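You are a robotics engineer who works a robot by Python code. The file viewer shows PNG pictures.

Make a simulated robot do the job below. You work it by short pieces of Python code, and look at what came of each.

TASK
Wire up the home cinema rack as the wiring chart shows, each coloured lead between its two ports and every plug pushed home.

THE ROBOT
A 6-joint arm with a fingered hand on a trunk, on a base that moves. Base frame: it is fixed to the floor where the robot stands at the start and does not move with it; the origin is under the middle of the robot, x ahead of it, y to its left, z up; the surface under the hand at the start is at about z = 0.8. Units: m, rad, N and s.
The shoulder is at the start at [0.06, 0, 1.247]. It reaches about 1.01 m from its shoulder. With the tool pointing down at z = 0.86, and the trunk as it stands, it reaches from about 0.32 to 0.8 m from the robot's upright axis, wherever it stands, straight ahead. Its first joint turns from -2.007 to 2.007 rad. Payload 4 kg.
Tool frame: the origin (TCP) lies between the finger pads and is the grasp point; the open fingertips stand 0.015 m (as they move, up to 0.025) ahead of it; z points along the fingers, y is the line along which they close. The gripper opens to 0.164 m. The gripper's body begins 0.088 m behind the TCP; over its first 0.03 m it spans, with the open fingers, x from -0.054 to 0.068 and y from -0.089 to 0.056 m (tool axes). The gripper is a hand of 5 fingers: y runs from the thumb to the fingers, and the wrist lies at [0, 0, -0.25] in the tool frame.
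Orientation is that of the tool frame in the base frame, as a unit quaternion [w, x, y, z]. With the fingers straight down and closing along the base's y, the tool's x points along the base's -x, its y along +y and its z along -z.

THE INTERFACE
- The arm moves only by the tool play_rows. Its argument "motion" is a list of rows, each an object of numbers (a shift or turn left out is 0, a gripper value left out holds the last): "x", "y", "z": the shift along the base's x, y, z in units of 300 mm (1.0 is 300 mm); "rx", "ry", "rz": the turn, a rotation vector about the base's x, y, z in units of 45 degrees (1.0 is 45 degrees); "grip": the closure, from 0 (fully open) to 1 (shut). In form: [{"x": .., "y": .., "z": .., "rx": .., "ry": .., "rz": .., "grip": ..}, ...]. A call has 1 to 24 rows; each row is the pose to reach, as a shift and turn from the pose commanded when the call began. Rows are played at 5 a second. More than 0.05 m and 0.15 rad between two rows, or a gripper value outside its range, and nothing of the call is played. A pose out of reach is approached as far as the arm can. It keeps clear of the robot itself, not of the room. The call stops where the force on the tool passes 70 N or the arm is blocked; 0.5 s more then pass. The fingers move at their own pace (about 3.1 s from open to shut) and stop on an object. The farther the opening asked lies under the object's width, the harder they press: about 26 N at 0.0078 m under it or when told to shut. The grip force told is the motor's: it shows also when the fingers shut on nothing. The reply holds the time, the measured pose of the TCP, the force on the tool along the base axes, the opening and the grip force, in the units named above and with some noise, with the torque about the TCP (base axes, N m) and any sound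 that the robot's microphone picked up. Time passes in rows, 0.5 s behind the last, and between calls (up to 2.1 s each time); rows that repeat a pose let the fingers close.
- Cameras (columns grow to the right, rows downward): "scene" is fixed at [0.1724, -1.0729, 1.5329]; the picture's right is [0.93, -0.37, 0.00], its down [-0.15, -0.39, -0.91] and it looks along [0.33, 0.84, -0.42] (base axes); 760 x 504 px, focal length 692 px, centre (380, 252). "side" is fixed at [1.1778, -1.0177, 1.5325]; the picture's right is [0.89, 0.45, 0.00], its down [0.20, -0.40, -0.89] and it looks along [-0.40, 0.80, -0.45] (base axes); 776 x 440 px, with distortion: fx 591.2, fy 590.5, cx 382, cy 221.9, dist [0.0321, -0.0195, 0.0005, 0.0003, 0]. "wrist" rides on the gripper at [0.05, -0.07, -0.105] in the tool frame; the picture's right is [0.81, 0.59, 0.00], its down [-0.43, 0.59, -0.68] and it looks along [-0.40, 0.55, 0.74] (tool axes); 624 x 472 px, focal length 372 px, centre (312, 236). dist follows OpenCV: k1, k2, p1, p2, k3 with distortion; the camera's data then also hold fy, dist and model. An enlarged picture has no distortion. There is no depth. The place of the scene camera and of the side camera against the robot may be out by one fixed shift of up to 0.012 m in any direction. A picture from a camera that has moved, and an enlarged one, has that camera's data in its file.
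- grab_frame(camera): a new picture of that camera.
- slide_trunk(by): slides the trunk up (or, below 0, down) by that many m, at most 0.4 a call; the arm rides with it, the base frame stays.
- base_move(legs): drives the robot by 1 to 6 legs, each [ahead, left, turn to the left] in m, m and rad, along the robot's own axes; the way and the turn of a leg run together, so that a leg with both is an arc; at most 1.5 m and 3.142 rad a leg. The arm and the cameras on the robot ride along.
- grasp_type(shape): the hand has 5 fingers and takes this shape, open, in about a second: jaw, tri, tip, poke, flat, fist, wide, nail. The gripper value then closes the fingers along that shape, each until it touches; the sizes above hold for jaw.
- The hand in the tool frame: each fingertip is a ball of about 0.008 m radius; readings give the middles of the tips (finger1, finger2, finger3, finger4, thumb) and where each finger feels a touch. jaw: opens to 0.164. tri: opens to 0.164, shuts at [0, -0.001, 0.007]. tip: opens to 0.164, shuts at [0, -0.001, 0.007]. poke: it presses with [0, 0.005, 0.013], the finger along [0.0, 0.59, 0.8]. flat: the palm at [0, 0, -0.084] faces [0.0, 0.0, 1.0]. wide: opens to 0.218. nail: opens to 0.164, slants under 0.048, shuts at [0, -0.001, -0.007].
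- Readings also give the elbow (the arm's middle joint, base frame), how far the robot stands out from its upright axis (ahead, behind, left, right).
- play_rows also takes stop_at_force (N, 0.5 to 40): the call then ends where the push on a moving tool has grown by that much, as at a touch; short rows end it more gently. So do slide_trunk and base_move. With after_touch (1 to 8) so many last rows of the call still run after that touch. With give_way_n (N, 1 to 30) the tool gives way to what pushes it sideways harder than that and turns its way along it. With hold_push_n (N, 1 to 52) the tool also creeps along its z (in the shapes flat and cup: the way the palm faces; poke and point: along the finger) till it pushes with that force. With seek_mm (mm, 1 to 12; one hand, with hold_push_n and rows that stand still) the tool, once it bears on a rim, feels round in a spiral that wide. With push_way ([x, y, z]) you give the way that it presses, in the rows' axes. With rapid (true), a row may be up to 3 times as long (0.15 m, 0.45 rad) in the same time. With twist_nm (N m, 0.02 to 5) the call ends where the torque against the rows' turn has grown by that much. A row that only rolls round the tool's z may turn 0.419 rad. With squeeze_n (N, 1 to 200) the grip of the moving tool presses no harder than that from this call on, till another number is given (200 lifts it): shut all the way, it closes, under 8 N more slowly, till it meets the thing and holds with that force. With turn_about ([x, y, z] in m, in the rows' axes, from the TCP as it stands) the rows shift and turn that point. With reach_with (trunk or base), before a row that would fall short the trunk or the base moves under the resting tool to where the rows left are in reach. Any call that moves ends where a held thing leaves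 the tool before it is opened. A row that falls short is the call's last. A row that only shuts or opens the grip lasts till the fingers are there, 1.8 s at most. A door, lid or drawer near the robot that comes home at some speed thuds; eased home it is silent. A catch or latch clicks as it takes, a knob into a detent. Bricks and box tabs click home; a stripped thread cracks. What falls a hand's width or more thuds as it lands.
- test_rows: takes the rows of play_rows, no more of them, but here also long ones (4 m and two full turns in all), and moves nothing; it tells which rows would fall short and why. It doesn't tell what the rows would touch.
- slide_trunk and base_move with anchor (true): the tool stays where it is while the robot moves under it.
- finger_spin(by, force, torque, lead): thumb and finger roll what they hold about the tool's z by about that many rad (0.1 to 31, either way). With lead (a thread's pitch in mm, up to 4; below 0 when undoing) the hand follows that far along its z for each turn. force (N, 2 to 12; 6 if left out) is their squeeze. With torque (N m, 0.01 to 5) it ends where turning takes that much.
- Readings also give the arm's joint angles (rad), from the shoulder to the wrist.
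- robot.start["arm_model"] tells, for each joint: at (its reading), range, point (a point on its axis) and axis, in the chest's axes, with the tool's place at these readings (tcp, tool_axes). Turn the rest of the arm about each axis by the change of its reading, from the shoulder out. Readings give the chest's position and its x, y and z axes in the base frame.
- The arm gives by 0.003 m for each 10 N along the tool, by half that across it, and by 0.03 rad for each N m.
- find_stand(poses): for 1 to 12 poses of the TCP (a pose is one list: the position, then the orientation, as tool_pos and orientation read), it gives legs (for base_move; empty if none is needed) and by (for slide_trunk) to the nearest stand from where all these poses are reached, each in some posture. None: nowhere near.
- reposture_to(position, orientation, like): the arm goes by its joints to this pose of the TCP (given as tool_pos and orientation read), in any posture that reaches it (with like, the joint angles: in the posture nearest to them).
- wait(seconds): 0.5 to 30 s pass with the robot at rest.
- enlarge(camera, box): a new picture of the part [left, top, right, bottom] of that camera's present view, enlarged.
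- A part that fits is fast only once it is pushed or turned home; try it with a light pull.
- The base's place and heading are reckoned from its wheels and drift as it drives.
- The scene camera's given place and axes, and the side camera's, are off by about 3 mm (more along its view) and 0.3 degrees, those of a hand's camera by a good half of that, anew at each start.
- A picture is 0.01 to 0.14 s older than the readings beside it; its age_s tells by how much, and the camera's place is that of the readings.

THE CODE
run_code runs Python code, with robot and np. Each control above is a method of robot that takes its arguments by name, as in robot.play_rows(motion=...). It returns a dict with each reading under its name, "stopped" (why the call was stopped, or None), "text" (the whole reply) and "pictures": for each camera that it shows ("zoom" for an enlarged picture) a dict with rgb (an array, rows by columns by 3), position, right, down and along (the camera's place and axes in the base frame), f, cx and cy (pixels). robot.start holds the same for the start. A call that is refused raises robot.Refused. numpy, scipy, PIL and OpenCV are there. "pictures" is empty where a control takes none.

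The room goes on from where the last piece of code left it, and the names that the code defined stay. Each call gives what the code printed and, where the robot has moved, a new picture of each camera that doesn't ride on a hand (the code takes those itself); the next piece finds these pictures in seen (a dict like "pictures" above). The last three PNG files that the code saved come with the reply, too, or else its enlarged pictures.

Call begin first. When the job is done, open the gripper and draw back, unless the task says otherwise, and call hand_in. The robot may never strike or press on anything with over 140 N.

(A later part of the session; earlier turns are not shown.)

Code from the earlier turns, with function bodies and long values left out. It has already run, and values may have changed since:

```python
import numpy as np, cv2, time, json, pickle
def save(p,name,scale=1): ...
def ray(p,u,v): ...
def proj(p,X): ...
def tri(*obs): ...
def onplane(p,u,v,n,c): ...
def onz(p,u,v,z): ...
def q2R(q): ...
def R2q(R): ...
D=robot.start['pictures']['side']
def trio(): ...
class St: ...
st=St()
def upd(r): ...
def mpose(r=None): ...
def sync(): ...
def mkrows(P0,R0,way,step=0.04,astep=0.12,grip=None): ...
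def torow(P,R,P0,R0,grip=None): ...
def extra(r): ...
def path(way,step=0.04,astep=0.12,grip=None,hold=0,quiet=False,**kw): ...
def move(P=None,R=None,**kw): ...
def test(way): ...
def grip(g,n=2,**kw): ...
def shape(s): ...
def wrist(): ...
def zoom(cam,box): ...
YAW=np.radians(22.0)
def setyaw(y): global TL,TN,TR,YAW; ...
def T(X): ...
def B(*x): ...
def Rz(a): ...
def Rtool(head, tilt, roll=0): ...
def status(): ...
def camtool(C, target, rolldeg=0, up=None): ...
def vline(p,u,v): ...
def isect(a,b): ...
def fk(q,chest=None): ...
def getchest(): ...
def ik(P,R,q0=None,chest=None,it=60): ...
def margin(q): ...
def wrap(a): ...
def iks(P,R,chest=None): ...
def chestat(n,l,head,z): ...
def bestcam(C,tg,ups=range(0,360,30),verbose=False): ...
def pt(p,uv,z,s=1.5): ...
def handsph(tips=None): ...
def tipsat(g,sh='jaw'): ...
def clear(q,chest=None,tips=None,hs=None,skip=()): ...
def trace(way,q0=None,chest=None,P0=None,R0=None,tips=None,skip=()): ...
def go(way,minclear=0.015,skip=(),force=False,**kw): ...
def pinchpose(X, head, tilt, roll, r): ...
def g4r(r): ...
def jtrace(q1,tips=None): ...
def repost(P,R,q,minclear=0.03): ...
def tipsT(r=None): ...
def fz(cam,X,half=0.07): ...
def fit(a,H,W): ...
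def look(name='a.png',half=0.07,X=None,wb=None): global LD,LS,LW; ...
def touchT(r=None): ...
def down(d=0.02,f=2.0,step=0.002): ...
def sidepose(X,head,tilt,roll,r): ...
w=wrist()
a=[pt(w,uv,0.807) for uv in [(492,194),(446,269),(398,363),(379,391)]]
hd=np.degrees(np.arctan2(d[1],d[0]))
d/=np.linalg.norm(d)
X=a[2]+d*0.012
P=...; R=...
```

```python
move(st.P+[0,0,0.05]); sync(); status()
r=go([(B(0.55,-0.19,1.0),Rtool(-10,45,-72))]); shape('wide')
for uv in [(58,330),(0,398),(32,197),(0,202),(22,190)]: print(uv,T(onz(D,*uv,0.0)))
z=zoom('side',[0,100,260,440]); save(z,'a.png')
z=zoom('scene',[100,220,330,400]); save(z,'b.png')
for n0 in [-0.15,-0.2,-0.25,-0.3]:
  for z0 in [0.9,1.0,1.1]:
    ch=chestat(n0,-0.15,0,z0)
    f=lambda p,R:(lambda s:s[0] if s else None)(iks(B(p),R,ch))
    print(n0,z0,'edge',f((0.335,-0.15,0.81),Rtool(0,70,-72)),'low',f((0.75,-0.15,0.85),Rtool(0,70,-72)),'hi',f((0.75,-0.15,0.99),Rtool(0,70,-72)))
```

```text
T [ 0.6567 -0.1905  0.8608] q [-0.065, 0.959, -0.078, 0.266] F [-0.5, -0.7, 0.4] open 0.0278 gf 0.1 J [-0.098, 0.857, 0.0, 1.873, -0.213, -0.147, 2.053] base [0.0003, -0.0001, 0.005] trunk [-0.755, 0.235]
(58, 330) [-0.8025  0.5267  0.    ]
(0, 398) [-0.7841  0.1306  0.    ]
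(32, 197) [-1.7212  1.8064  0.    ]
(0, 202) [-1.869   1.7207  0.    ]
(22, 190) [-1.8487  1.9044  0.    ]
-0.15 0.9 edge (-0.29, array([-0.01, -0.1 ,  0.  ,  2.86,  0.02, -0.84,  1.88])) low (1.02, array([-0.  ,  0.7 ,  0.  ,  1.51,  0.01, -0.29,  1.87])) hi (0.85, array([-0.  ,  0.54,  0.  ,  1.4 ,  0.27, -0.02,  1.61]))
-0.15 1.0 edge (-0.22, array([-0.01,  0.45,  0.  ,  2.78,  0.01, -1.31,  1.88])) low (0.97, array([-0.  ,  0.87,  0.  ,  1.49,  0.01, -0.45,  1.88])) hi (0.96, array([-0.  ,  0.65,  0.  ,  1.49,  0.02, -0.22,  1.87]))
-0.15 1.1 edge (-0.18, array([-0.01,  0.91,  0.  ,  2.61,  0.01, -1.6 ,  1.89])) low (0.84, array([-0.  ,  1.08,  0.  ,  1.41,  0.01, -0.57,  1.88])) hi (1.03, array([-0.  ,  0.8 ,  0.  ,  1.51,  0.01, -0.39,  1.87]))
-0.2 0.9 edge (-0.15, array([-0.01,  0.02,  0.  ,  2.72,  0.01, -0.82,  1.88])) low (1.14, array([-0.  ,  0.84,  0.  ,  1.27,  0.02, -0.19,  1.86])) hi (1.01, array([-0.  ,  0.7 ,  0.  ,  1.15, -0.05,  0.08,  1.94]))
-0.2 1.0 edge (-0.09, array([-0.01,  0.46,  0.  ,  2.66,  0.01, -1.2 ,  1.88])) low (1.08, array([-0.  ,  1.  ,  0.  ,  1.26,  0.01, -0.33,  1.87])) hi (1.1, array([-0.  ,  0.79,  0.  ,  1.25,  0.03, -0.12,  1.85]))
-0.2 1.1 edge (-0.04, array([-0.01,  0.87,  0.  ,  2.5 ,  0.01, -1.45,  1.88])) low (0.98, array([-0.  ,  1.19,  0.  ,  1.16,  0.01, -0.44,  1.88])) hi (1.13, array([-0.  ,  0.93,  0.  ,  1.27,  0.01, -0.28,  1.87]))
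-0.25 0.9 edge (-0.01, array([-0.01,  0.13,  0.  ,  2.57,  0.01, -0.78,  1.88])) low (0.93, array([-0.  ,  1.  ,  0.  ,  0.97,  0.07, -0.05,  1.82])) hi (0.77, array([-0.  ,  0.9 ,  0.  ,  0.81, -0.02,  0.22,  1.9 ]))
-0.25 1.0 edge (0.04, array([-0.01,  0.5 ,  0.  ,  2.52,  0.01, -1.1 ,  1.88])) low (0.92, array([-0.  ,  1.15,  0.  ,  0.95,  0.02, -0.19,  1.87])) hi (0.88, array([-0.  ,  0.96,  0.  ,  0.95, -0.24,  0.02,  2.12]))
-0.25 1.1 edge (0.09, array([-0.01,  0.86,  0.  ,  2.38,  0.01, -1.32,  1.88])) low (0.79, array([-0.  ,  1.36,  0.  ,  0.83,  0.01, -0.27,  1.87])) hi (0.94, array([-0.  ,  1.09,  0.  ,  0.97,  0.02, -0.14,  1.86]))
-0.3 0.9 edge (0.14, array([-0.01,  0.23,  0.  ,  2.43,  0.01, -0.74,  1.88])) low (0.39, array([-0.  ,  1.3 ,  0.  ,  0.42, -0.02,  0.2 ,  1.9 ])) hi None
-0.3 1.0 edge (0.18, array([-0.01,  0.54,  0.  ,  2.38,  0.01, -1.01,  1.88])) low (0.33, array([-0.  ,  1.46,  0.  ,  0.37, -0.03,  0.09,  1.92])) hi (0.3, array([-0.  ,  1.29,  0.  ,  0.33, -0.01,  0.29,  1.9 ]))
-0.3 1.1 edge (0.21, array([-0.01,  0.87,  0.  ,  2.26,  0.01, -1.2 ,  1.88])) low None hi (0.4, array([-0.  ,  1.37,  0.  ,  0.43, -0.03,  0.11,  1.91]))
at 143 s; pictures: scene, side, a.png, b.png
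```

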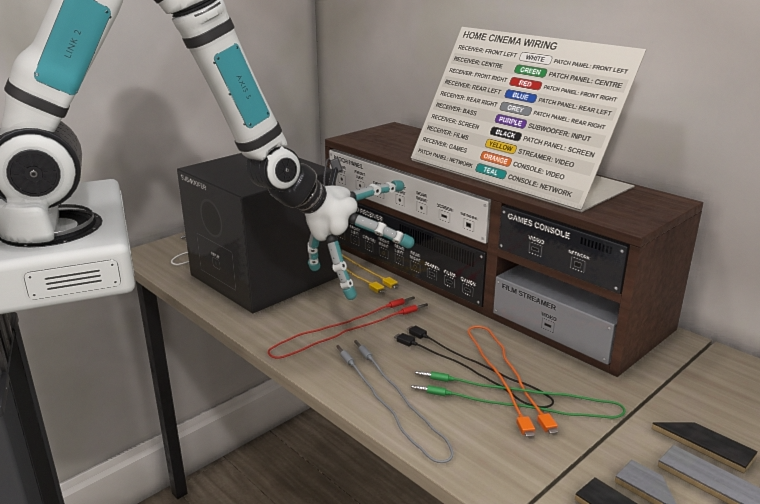

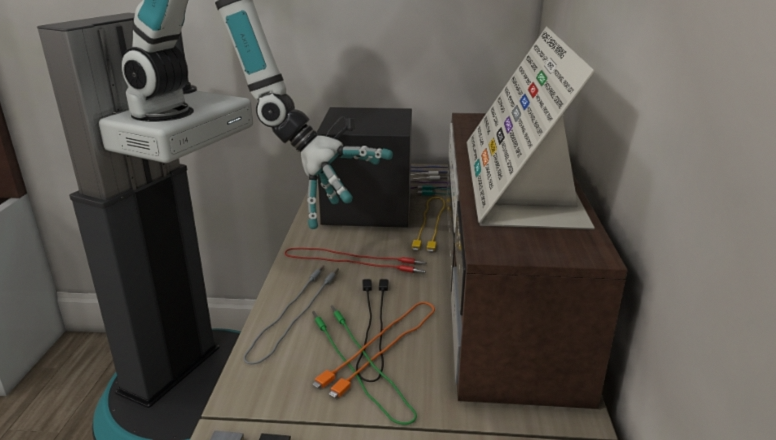

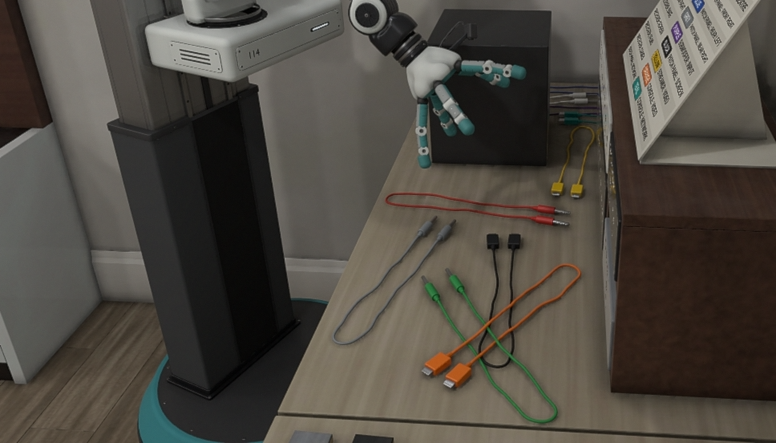

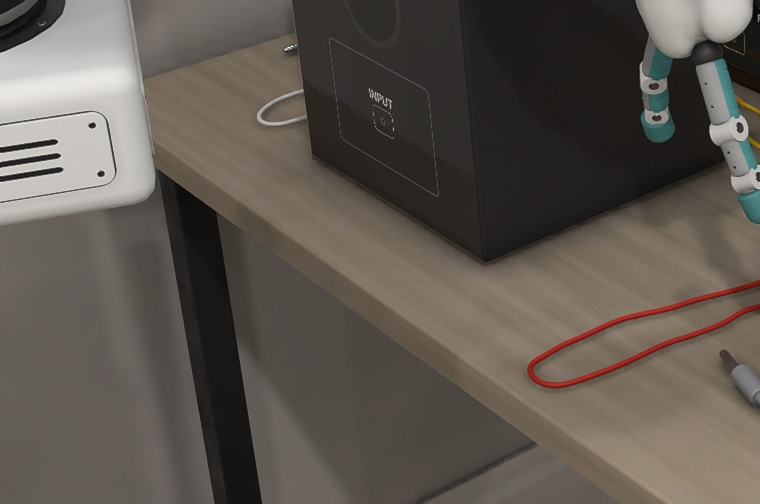

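```python
lib5 = r'''
def tipsT(r=None):
    r=r or st.r; P,R=mpose(r); return np.array([T(P+R@np.array(t)) for t in r['fingertips']])
def touchT(r=None):
    r=r or st.r; P,R=mpose(r); t=r.get('touch') or [None]*5
    return {i+1:T(P+R@np.array(x)).round(4).tolist() for i,x in enumerate(t) if x is not None}
def g4r(r): return (0.09-r)/0.082
def ortho(p,c,half,z=0.807,N=700,grid=0.01,marks=(),label=True):
    # top view: up = +n, left = +l ; labels in mm
    s=np.linspace(half,-half,N); nn,ll=np.meshgrid(c[0]+s,c[1]+s,indexing='ij')
    X=np.stack([nn,ll,np.full_like(nn,z)],-1)@TR.T
    uv=proj(p,X).astype(np.float32); im=cv2.remap(p['rgb'],uv[...,0]-0.5,uv[...,1]-0.5,cv2.INTER_CUBIC)
    if not label: return im
    im=im.copy(); k=(N-1)/(2*half)
    for v in np.arange(np.ceil((c[0]-half)/grid),np.floor((c[0]+half)/grid)+1)*grid:
        y=int(round((c[0]+half-v)*k)); cv2.putText(im,'%d'%round(v*1000),(2,y+4),0,0.42,(255,255,0),1,cv2.LINE_AA)
        for u in np.arange(np.ceil((c[1]-half)/grid),np.floor((c[1]+half)/grid)+1)*grid:
            x=int(round((c[1]+half-u)*k)); cv2.circle(im,(x,y),1,(0,255,255),-1)
    for u in np.arange(np.ceil((c[1]-half)/grid),np.floor((c[1]+half)/grid)+1)*grid:
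        x=int(round((c[1]+half-u)*k)); cv2.putText(im,'%d'%round(u*1000),(x-16,12),0,0.42,(255,255,0),1,cv2.LINE_AA)
    for m in marks: cv2.drawMarker(im,(int(round((c[1]+half-m[1])*k)),int(round((c[0]+half-m[0])*k))),(255,0,255),cv2.MARKER_CROSS,10,1)
    st.o=(np.array(c[:2],float),half,N,z)
    return im
def o2T(x,y):
    c,half,N,z=st.o; k=(N-1)/(2*half); return np.array([c[0]+half-y/k,c[1]+half-x/k,z])
def wzoomT(X,half):
    w=wrist(); u,v=proj(w,B(X)); d=(B(X)-w['position'])@w['along']; h=min(236,max(40,half*w['f']/d)); hw=h*624/472
    u=np.clip(u,hw,624-hw); v=np.clip(v,h,472-h)
    return zoom('wrist',[u-hw,v-h,u+hw,v+h])
def Rdown(head,side=1):
    # fingers down, tool x along side*heading (table frame, deg)
    h=YAW+np.radians(head); x=side*np.array([np.cos(h),np.sin(h),0]); z=np.array([0,0,-1.]); return np.stack([x,np.cross(z,x),z],1)
def hv(head): return np.array([np.cos(np.radians(head)),np.sin(np.radians(head)),0])
def down(d=0.02,f=2.0,step=0.002): return move(st.P+[0,0,-d],step=step,stop_at_force=f,quiet=True)
def goto(P,R,minclear=0.02,via=None,**kw):
    # straight if the joints allow, else by joints
    t=trace([(P,R)]); opts=[o for o in iks(P,R) if o[0]>0.05]
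    ok=t['margin']>0.05 and t['err']<1e-3 and t['maxstep']<0.25 and all(v[0]>=minclear for v in t['clear'].values())
    if ok: return go([(P,R)],minclear=minclear,**kw)
    q0=np.array(st.r['joint angles']); opts.sort(key=lambda o:np.abs(o[1]-q0).sum())
    for m,q in opts:
        if all(v[0]>=minclear for v in jtrace(q)[0].values()): return repost(P,R,q,minclear)
    raise Exception('no way %s %s'%(t,[(o,jtrace(o[1])) for o in opts]))
'''
open('lib5.py','w').write(lib5); exec(lib5)
for side in [1,-1]:
    print(side,iks(B(0.47,-0.24,0.92),Rdown(75,side)),iks(B(0.347,-0.40,0.815),Rdown(0,side)))
print(iks(B(0.335,-0.40,0.81),Rtool(0,70,-72)),iks(B(0.335,-0.40,0.81),Rtool(0,70,0)),iks(B(0.335,-0.40,0.81),Rtool(0,70,72)))
```

```text
1 [(0.55, array([ 0.1 ,  0.59,  0.  ,  2.02, -0.  ,  0.53, -0.22])), (-0.28, array([ 0.1 ,  0.59,  0.  ,  2.02,  3.14, -0.53,  2.92]))] [(0.66, array([ 0.53,  0.86,  0.  ,  1.91, -0.  ,  0.37,  0.66])), (-0.28, array([ 0.53,  0.86,  0.  ,  1.91,  3.14, -0.37, -2.48]))]
-1 [(0.08, array([ 0.1 ,  0.59,  0.  ,  2.02, -0.  ,  0.53,  2.92])), (-0.28, array([ 0.1 ,  0.59,  0.  ,  2.02,  3.14, -0.53, -0.22]))] [(0.52, array([ 0.53,  0.86,  0.  ,  1.91, -0.  ,  0.37, -2.48])), (-0.28, array([ 0.53,  0.86,  0.  ,  1.91,  3.14, -0.37,  0.66]))]
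[(0.19, array([ 1.07,  1.25,  0.  ,  1.91, -1.45, -1.22,  1.87])), (0.19, array([ 1.07,  1.25,  0.  ,  1.91,  1.69,  1.22, -1.28]))] [(0.19, array([ 1.07,  1.25,  0.  ,  1.91,  1.69,  1.22, -0.02])), (-0.12, array([ 1.07,  1.25,  0.  ,  1.91, -1.45, -1.22,  3.12]))] [(0.19, array([ 1.07,  1.25,  0.  ,  1.91, -1.45, -1.22, -1.9 ])), (0.19, array([1.07, 1.25, 0.  , 1.91, 1.7 , 1.22, 1.24]))]
at 143 s; pictures: none, as the robot has not moved
```

```python
shape('tri')
P,R=B(0.465,-0.24,0.96),Rdown(75,1)
goto(P,R); status()
go([(B(0.465,-0.24,0.90),R)],hold=2)
w=wrist(); save(w,'b.png')
save(ortho(w,(0.48,-0.24),0.06),'a.png')
```

```text
T [ 0.4656 -0.2395  0.9601] q [-0.001, 0.661, 0.751, -0.002] F [-0.4, -0.3, 0.2] open 0.1635 gf 0.1 J [0.106, 0.487, 0.0, 2.046, -0.002, 0.611, -0.232] base [0.0003, -0.0001, 0.005] trunk [-0.755, 0.235]
at 149 s; pictures: scene, side, b.png, a.png
```

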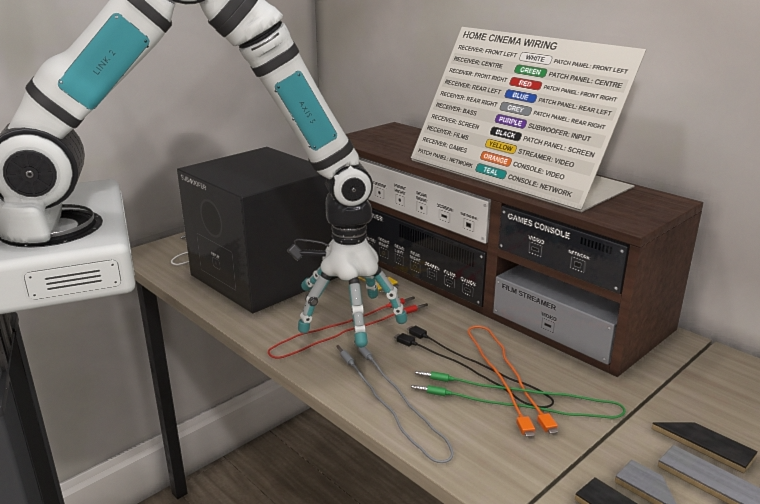

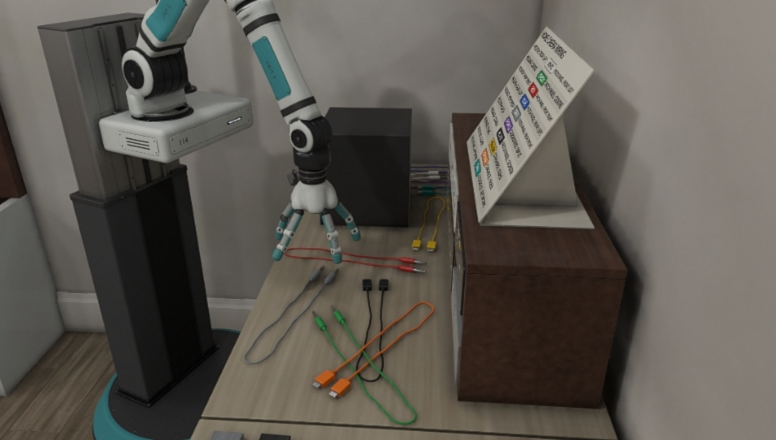

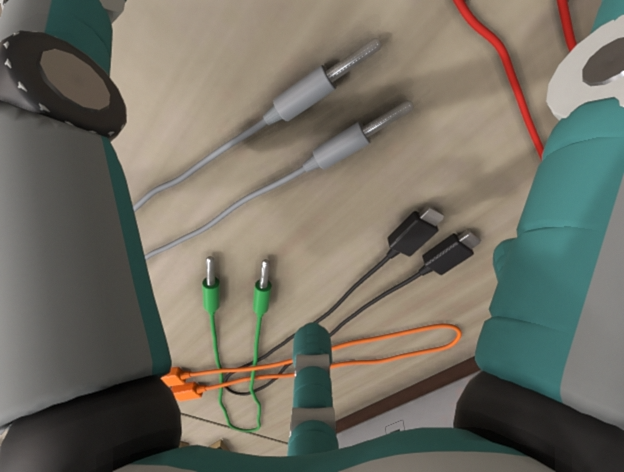

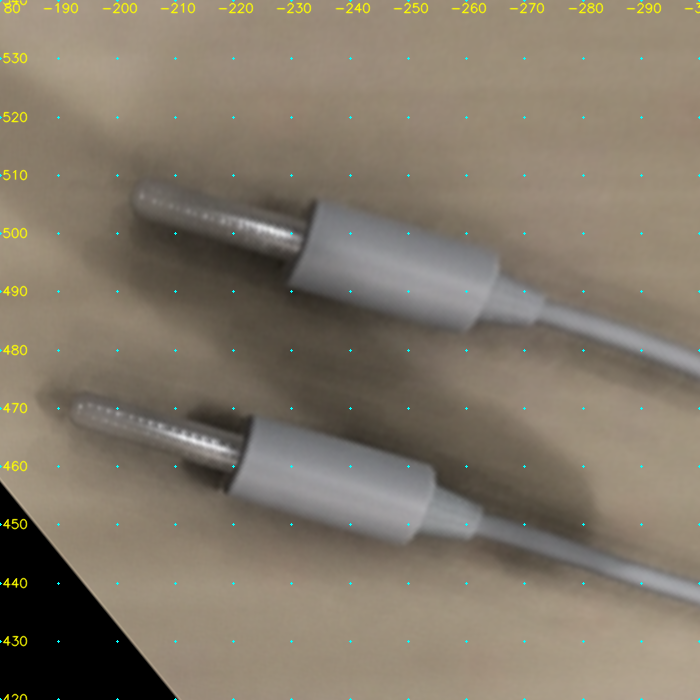

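```python
def plugfrom(rear,tip):
    a,b=o2T(*rear),o2T(*tip); d=b-a; hd=np.degrees(np.arctan2(d[1],d[0])); print('rear',a,'head',round(hd,1),'len',round(np.linalg.norm(d),4)); return a,hd
def toppick(rear,hd,side=1,at=0.0157,r0=0.0215,sq=15,lift=0.02):
    R=Rdown(hd,side); X=np.array(rear)+hv(hd)*at
    P=B(X[0],X[1],0.815)+R@np.array([0,0.0017,0])
    grip(g4r(r0),3,squeeze_n=200)
    go([(P+[0,0,0.03],R)],skip=('table',),minclear=0.004); path([(P+[0,0,0.008],R)],hold=1,quiet=True)
    e=P-mpose()[0]; e[2]=0
    r=move(P+e*0.8+[0,0,-0.006],step=0.002,stop_at_force=2.0,quiet=True); print('down',T(mpose()[0]),touchT())
    z=tipsT()[[1,2,4],2]
    if z.min()>0.8115: raise Exception('tips high %s'%z)
    move(st.P+[0,0,0.0005],quiet=True)
    r=upd(robot.play_rows(motion=[{'grip':1.0}]*3,squeeze_n=sq)); print('grip',r['opening'],r['grip_force'],r['force'],touchT())
    if lift: r=move(st.P+[0,0,lift],step=0.008,quiet=True); print('lift',r['opening'],r['grip_force'],r['touch'] if 'touch' in r else None,r['stopped'])
    return r
rear,hd=plugfrom((422,505),(72,405))
toppick(rear,hd,1)
print(st.r['fingertips']); look()
```

```text
rear [ 0.4533 -0.2524  0.807 ] head 74.1 len 0.0625
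down [ 0.4582 -0.2387  0.8145] {}
grip 0.012 15.0 [-0.3, 0.1, -0.4] {2: [0.4658, -0.2347, 0.8071], 3: [0.4612, -0.2456, 0.807], 5: [0.4495, -0.2355, 0.8075]}
lift 0.0121 15.0 [None, [0.0058, 0.0046, 0.0075], [-0.006, 0.0053, 0.0076], None, [0.0001, -0.0088, 0.007]] None
[[0.09, -0.0285, 0.0046], [0.0064, 0.0091, 0.0067], [-0.0066, 0.0104, 0.0064], [-0.0977, -0.0317, 0.0019], [-0.0001, -0.0145, 0.0054]]
at 159 s; pictures: scene, side, a.png
```

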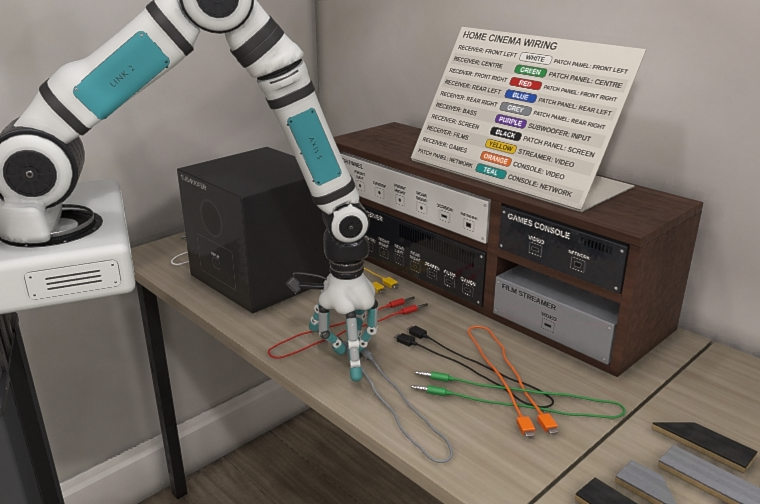

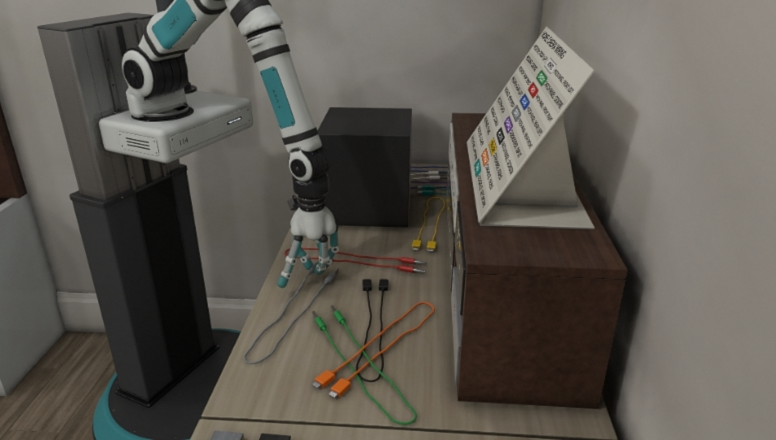

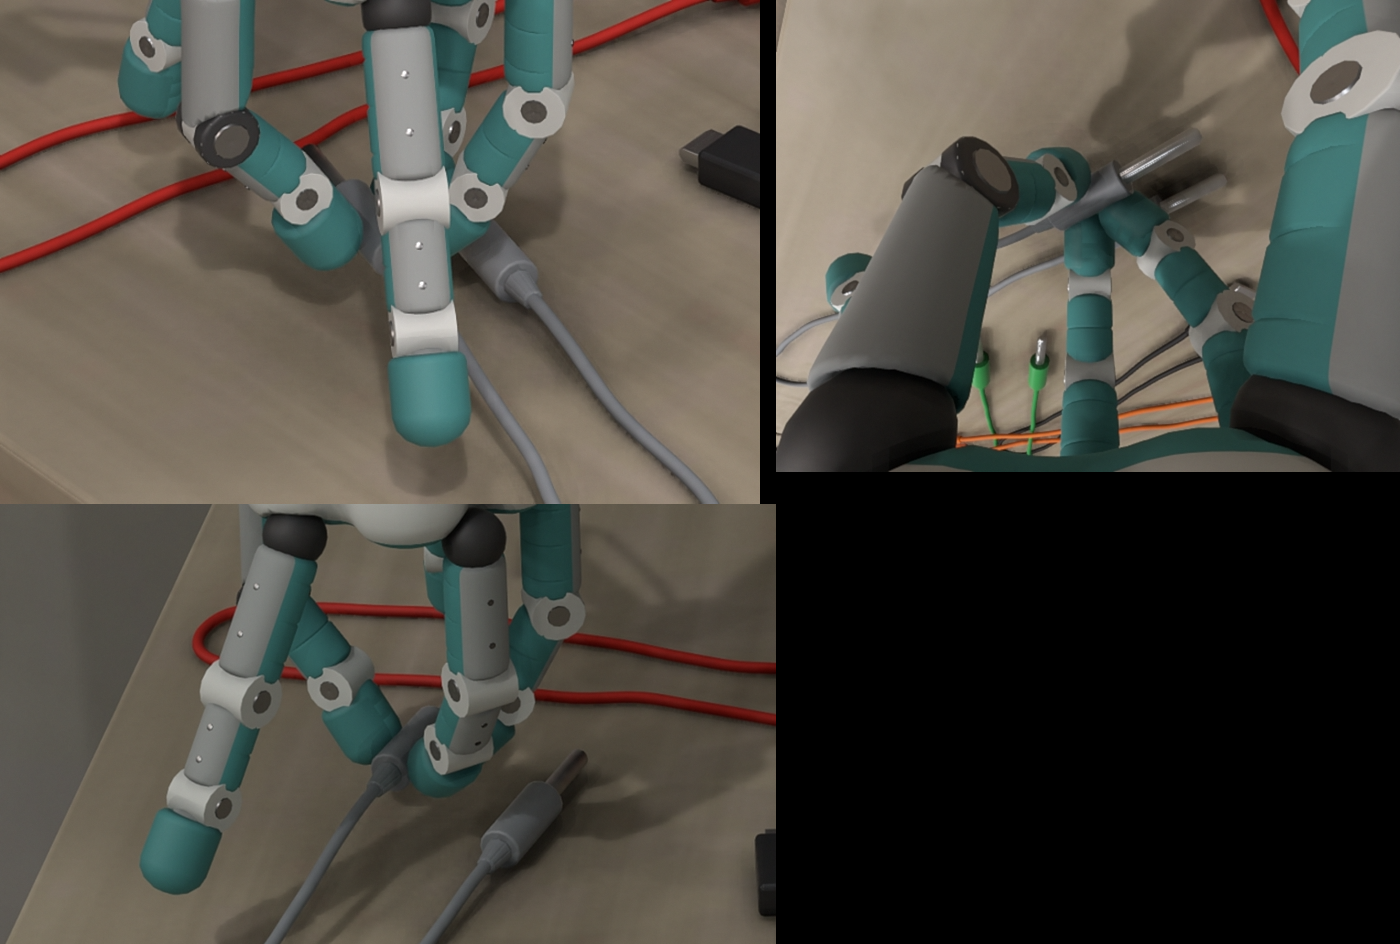

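```python
for l in [-0.27,-0.30,-0.33]:
    for t in [60,70]: print(l,t,iks(B(0.335,l,0.81),Rtool(0,t,-72)))
R=Rdown(0,1)
go([(B(0.43,-0.26,0.85),Rdown(50,1)),(B(0.36,-0.30,0.835),R)],step=0.02,astep=0.08,hold=2,minclear=0.005)
status(); look(half=0.12)
w=wrist(); save(ortho(w,(0.36,-0.30),0.06,z=0.80),'b.png')
```

```text
-0.27 60 [(0.27, array([ 0.94,  1.16,  0.  ,  2.29,  1.97,  1.14, -1.58])), (0.27, array([ 0.94,  1.16,  0.  ,  2.29, -1.17, -1.14,  1.56]))]
-0.27 70 [(0.11, array([ 1.01,  1.29,  0.  ,  2.2 ,  1.85,  1.3 , -1.61])), (0.11, array([ 1.01,  1.29,  0.  ,  2.2 , -1.29, -1.3 ,  1.53]))]
-0.3 60 [(0.3, array([ 0.97,  1.15,  0.  ,  2.22,  1.91,  1.11, -1.51])), (0.3, array([ 0.97,  1.15,  0.  ,  2.22, -1.23, -1.11,  1.63]))]
-0.3 70 [(0.14, array([ 1.03,  1.27,  0.  ,  2.14,  1.81,  1.27, -1.53])), (0.14, array([ 1.03,  1.27,  0.  ,  2.14, -1.33, -1.27,  1.61]))]
-0.33 60 [(0.33, array([ 0.99,  1.14,  0.  ,  2.16,  1.85,  1.08, -1.43])), (0.33, array([ 0.99,  1.14,  0.  ,  2.16, -1.29, -1.08,  1.71]))]
-0.33 70 [(0.16, array([ 1.05,  1.26,  0.  ,  2.07,  1.78,  1.25, -1.45])), (0.16, array([ 1.05,  1.26,  0.  ,  2.07, -1.37, -1.25,  1.69]))]
  > ['touch: [-, [0.0069, 0.0049, 0.0083], [-0.0069, 0.0055, 0.0082], -, [0.001, -0.0082, 0.0088]]']
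T [ 0.3604 -0.2989  0.8377] q [0.0, 0.982, 0.188, 0.0] F [-0.4, -0.1, 0.2] open 0.0118 gf 14.8 J [0.356, 0.724, 0.0, 2.142, 0.012, 0.274, 0.826] base [0.0003, -0.0001, 0.005] trunk [-0.755, 0.235]
at 163 s; pictures: scene, side, a.png, b.png
```

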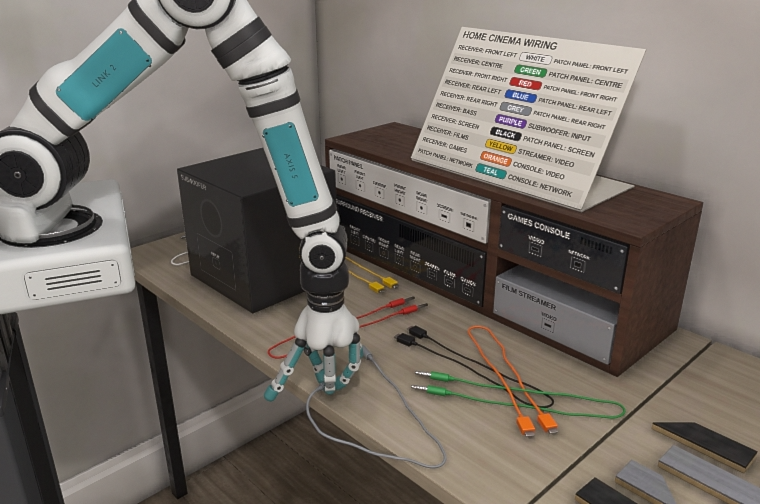

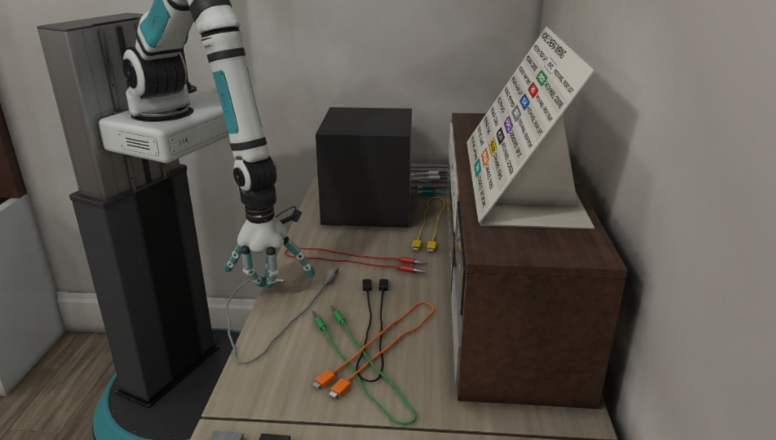

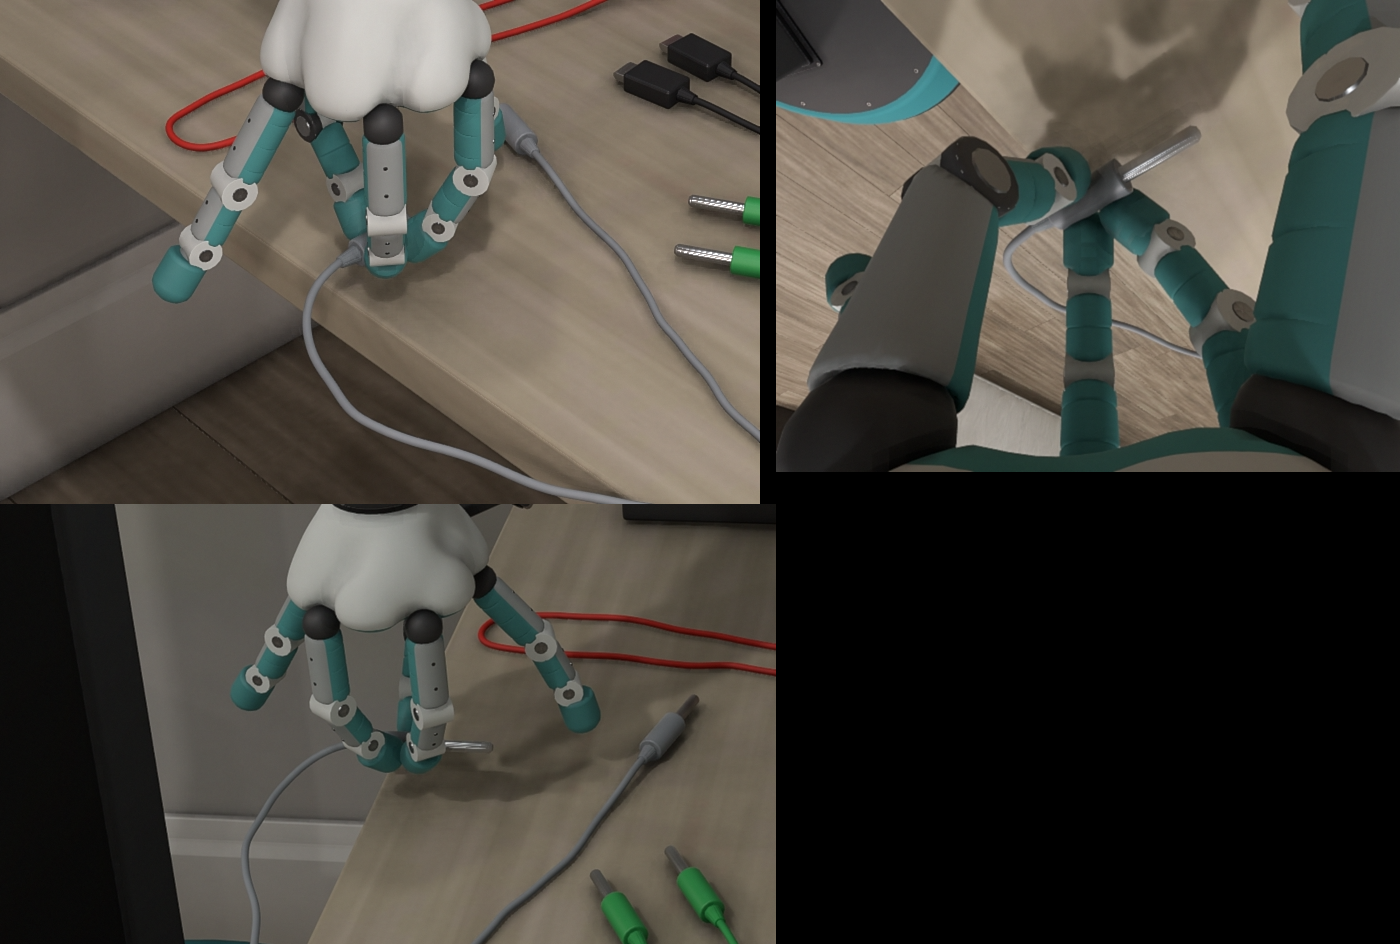

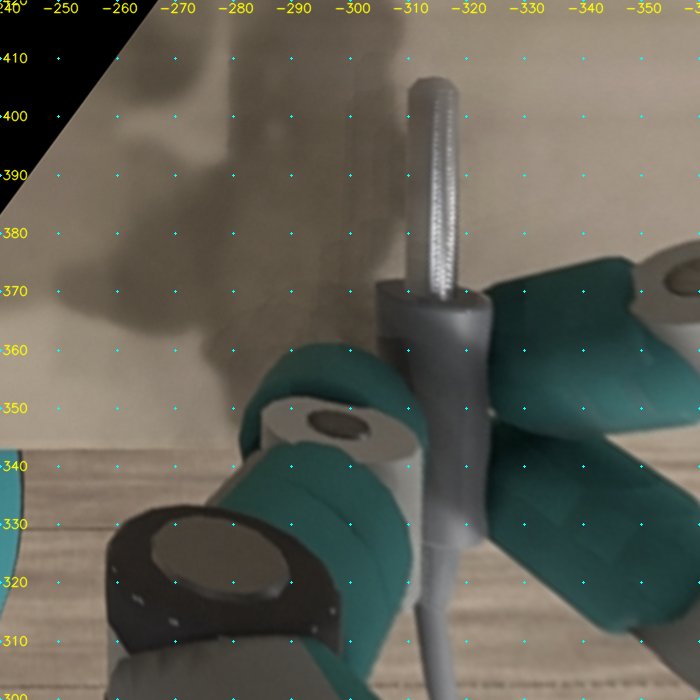

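```python
def extra(r):
    keys=['time','tool_pos','orientation','force','moment','opening','grip_force','shape','fingertips','joint angles','elbow','trunk travel','robot x','stands out','chest','mean force','joints allow','touch']
    return [l for l in r['text'].split('\n') if l.strip() and not any(l.startswith(k) for k in keys)]
move(B(0.3585,-0.29,0.822),hold=1)
r=down(0.012,1.5,0.001); status(); print(touchT())
r=grip(g4r(0.018),3); print(r['opening'],touchT())
robot.wait(seconds=1.0)
look(half=0.06); w=wrist(); save(ortho(w,(0.36,-0.29),0.06,z=0.807),'b.png')
```

```text
T [ 0.3587 -0.2889  0.817 ] q [0.0, 0.982, 0.189, 0.001] F [0.0, -0.3, 0.9] open 0.0119 gf 14.8 J [0.34, 0.773, 0.0, 2.143, 0.012, 0.223, 0.838] base [0.0003, -0.0001, 0.005] trunk [-0.755, 0.235]
{2: [0.3657, -0.2944, 0.8102], 3: [0.3518, -0.2929, 0.8087], 5: [0.3593, -0.28, 0.8105]}
0.0193 {}
at 169 s; pictures: scene, side, a.png, b.png
```

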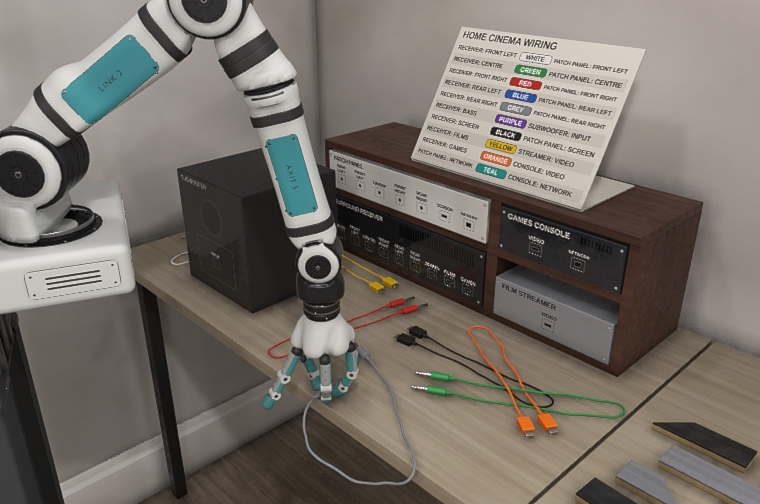

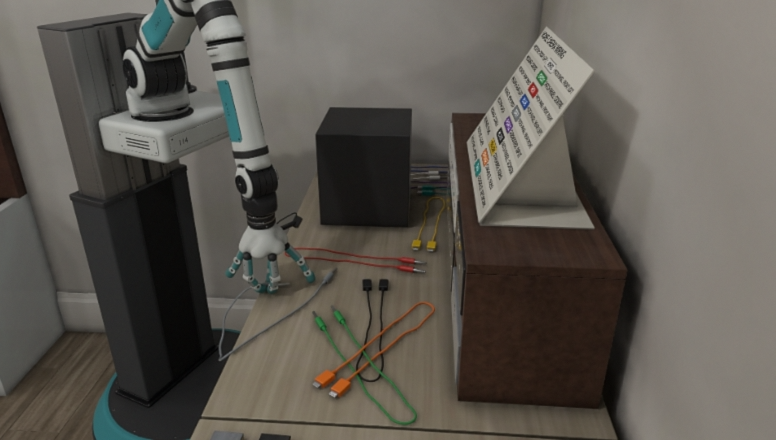

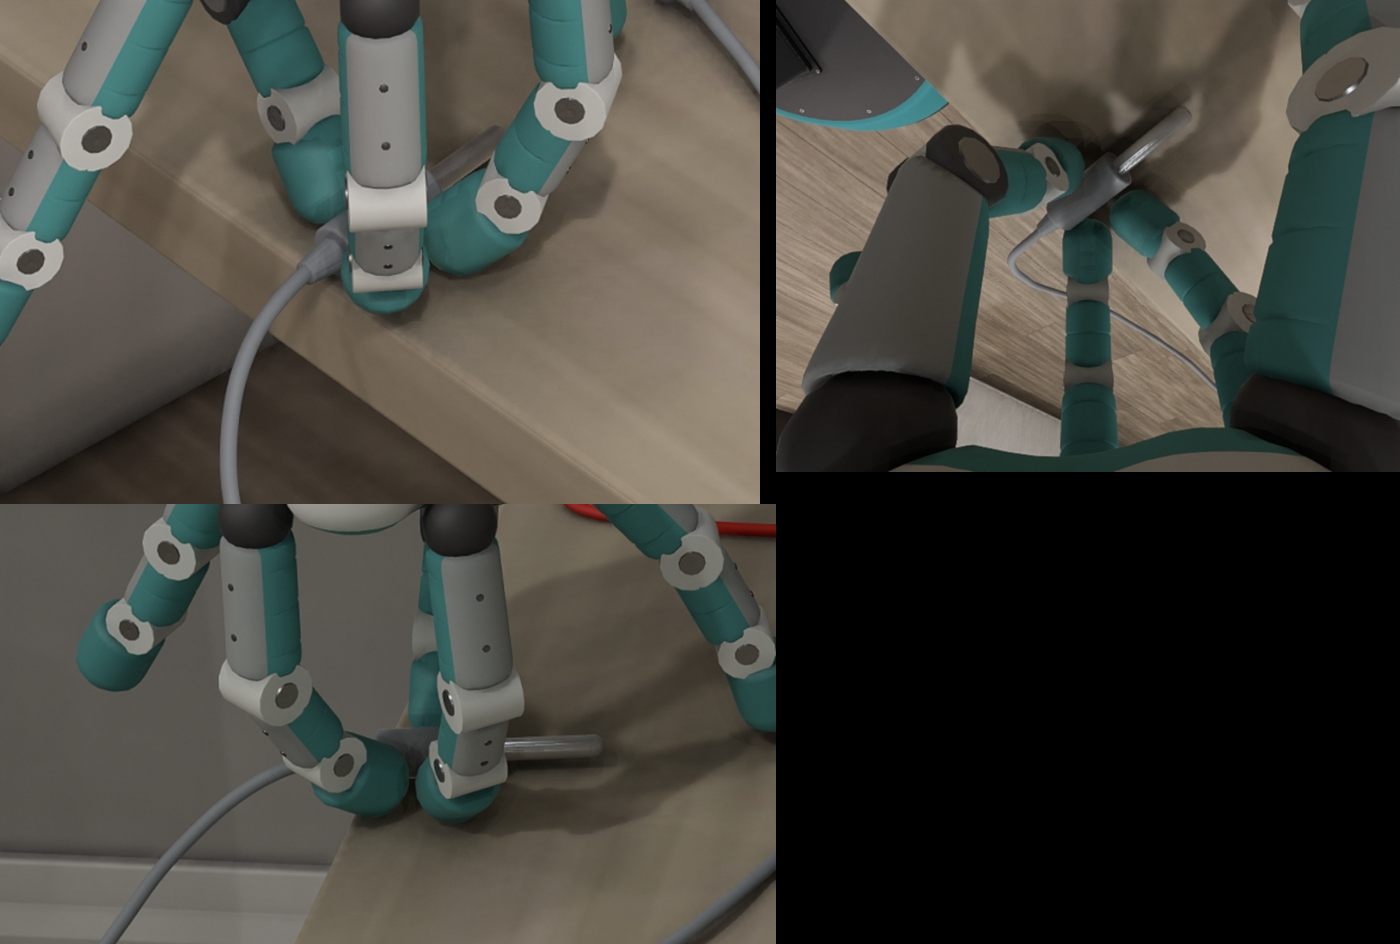

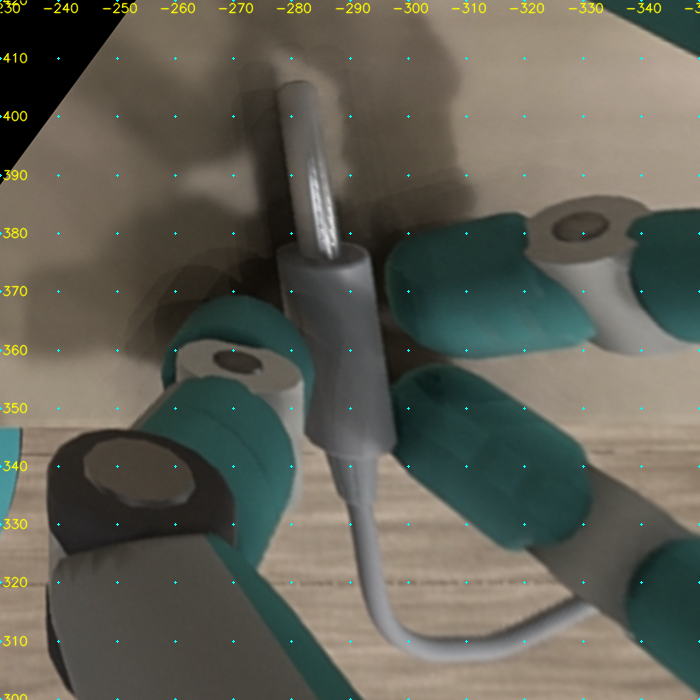

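```python
r=upd(robot.play_rows(motion=[{'grip':1.0}]*3,squeeze_n=15)); print(r['opening'],touchT())
move(st.P+[0,0,0.04],step=0.01)
way=[(B(0.43,-0.31,0.89),Rdown(10,1)),(B(0.53,-0.22,0.90),Rdown(30,1)),(B(0.60,-0.12,0.90),Rdown(40,1))]
print(trace(way))
go(way,step=0.015,hold=2,minclear=0.01); status()
save(zoom('scene',[560,390,760,504]),'a.png')
```

```text
0.0124 {2: [0.365, -0.2958, 0.8095], 3: [0.353, -0.2971, 0.8093], 5: [0.3599, -0.2823, 0.8086]}
{'q': array([-0.21,  0.79,  0.  ,  1.71, -0.  ,  0.65,  0.7 ]), 'margin': 0.41, 'maxstep': 0.04, 'err': 0.0, 'clear': {'table': (0.05, 'tip'), 'sub': (0.035, 'cam')}}
T [ 0.6011 -0.1189  0.8998] q [0.001, 0.858, 0.513, 0.0] F [0.8, -0.1, -0.4] open 0.0117 gf 14.8 J [-0.204, 0.784, 0.0, 1.714, 0.0, 0.642, 0.696] base [0.0003, -0.0001, 0.005] trunk [-0.755, 0.235]
at 178 s; pictures: scene, side, a.png
```

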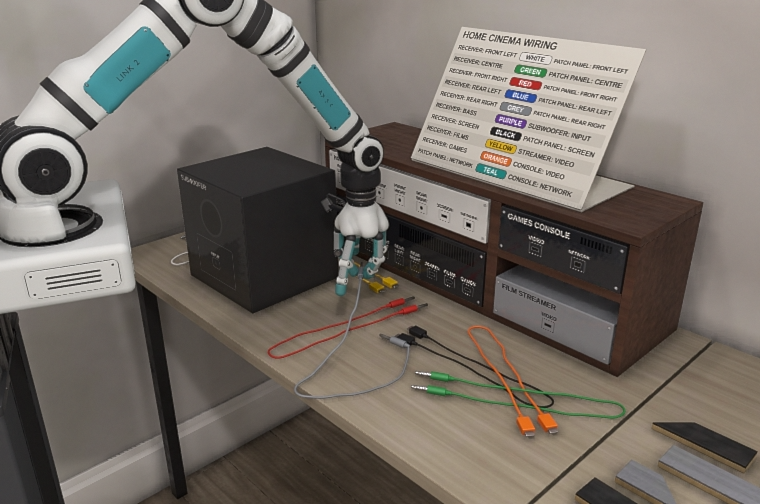

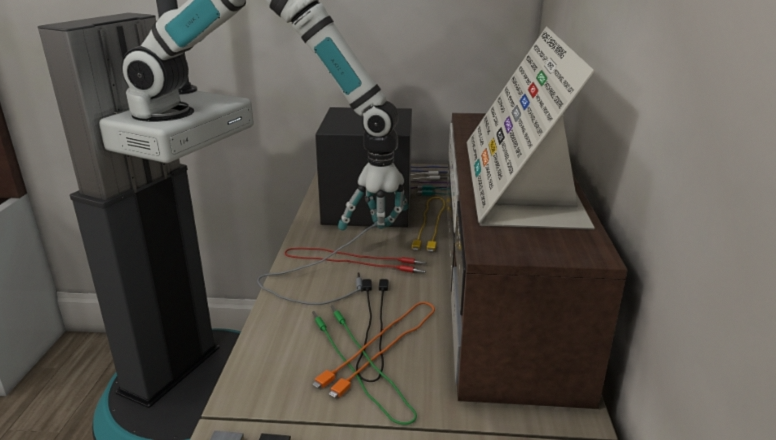

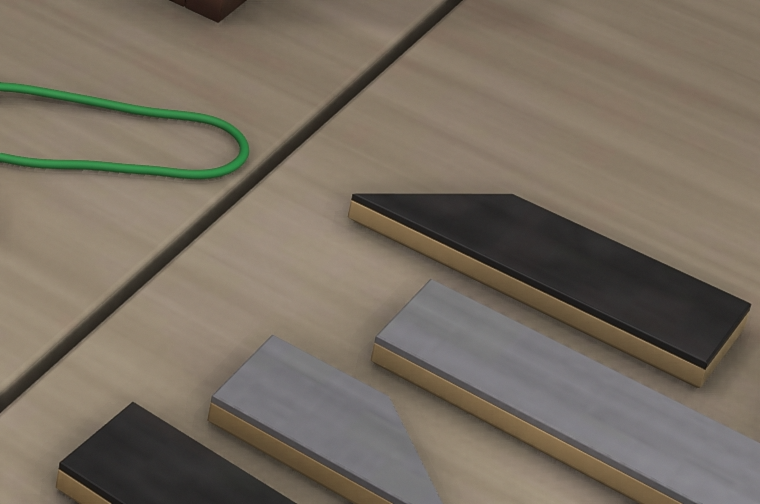

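```python
way=[(B(0.60,-0.2,1.10),Rdown(10,1)),(B(0.63,-0.40,1.14),Rdown(0,1))]
print(trace(way)); go(way,step=0.02,hold=3)
s1=robot.grab_frame(camera='scene')['pictures']['scene']; save(s1,'b.png')
way=[(B(0.62,-0.42,1.02),Rdown(0,1)),(B(0.50,-0.38,0.90),Rdown(0,1)),(B(0.37,-0.33,0.835),Rdown(0,1))]
go(way,step=0.015,hold=2,minclear=0.005); status()
look(half=0.15)
```

```text
{'q': array([ 0.2 ,  0.81,  0.  ,  0.98, -0.  ,  1.35,  0.99]), 'margin': 0.07, 'maxstep': 0.08, 'err': 0.0, 'clear': {'sub': (0.042, 'cam'), 'chart': (0.051, 'tip')}}
T [ 0.3708 -0.3309  0.8344] q [0.002, 0.982, 0.189, 0.002] F [-0.5, -0.1, -1.2] open 0.0116 gf 15.2 J [0.393, 0.761, 0.0, 2.056, 0.002, 0.319, 0.794] base [0.0003, -0.0001, 0.005] trunk [-0.755, 0.235]
at 192 s; pictures: scene, side, b.png, a.png
```

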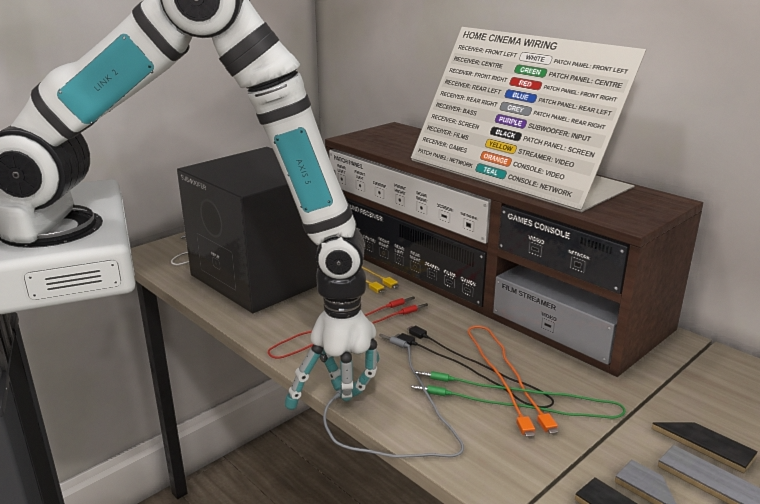

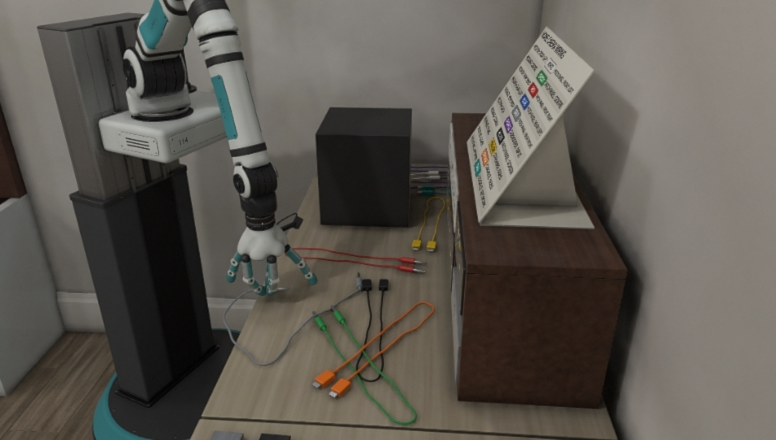

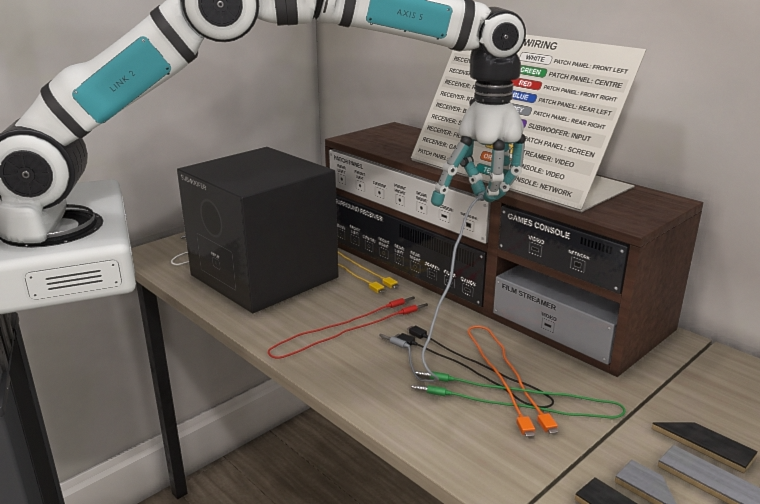

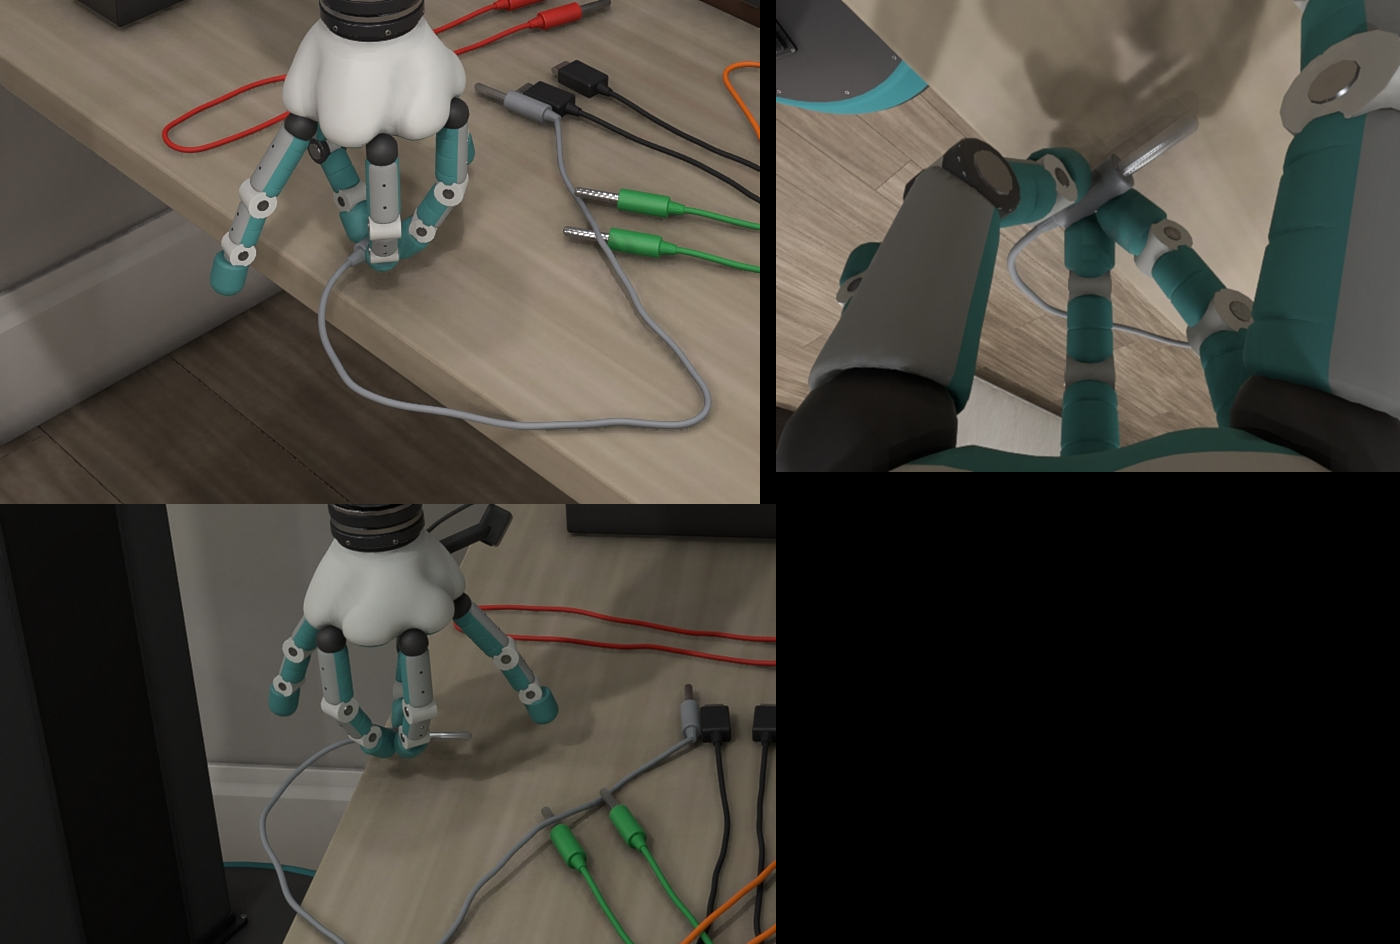

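```python
move(B(0.362,-0.315,0.824),hold=2)
w=wrist(); zc=mpose()[0][2]-0.0075
save(ortho(w,(0.36,-0.315),0.06,z=zc),'a.png'); print(T(mpose()[0]))
save(ortho(w,(0.36,-0.29),0.08,z=0.80),'b.png')
ortho(w,(0.36,-0.315),0.06,z=zc);
```

```text
[ 0.3637 -0.3145  0.8232]
at 194 s; pictures: scene, side, a.png, b.png
```

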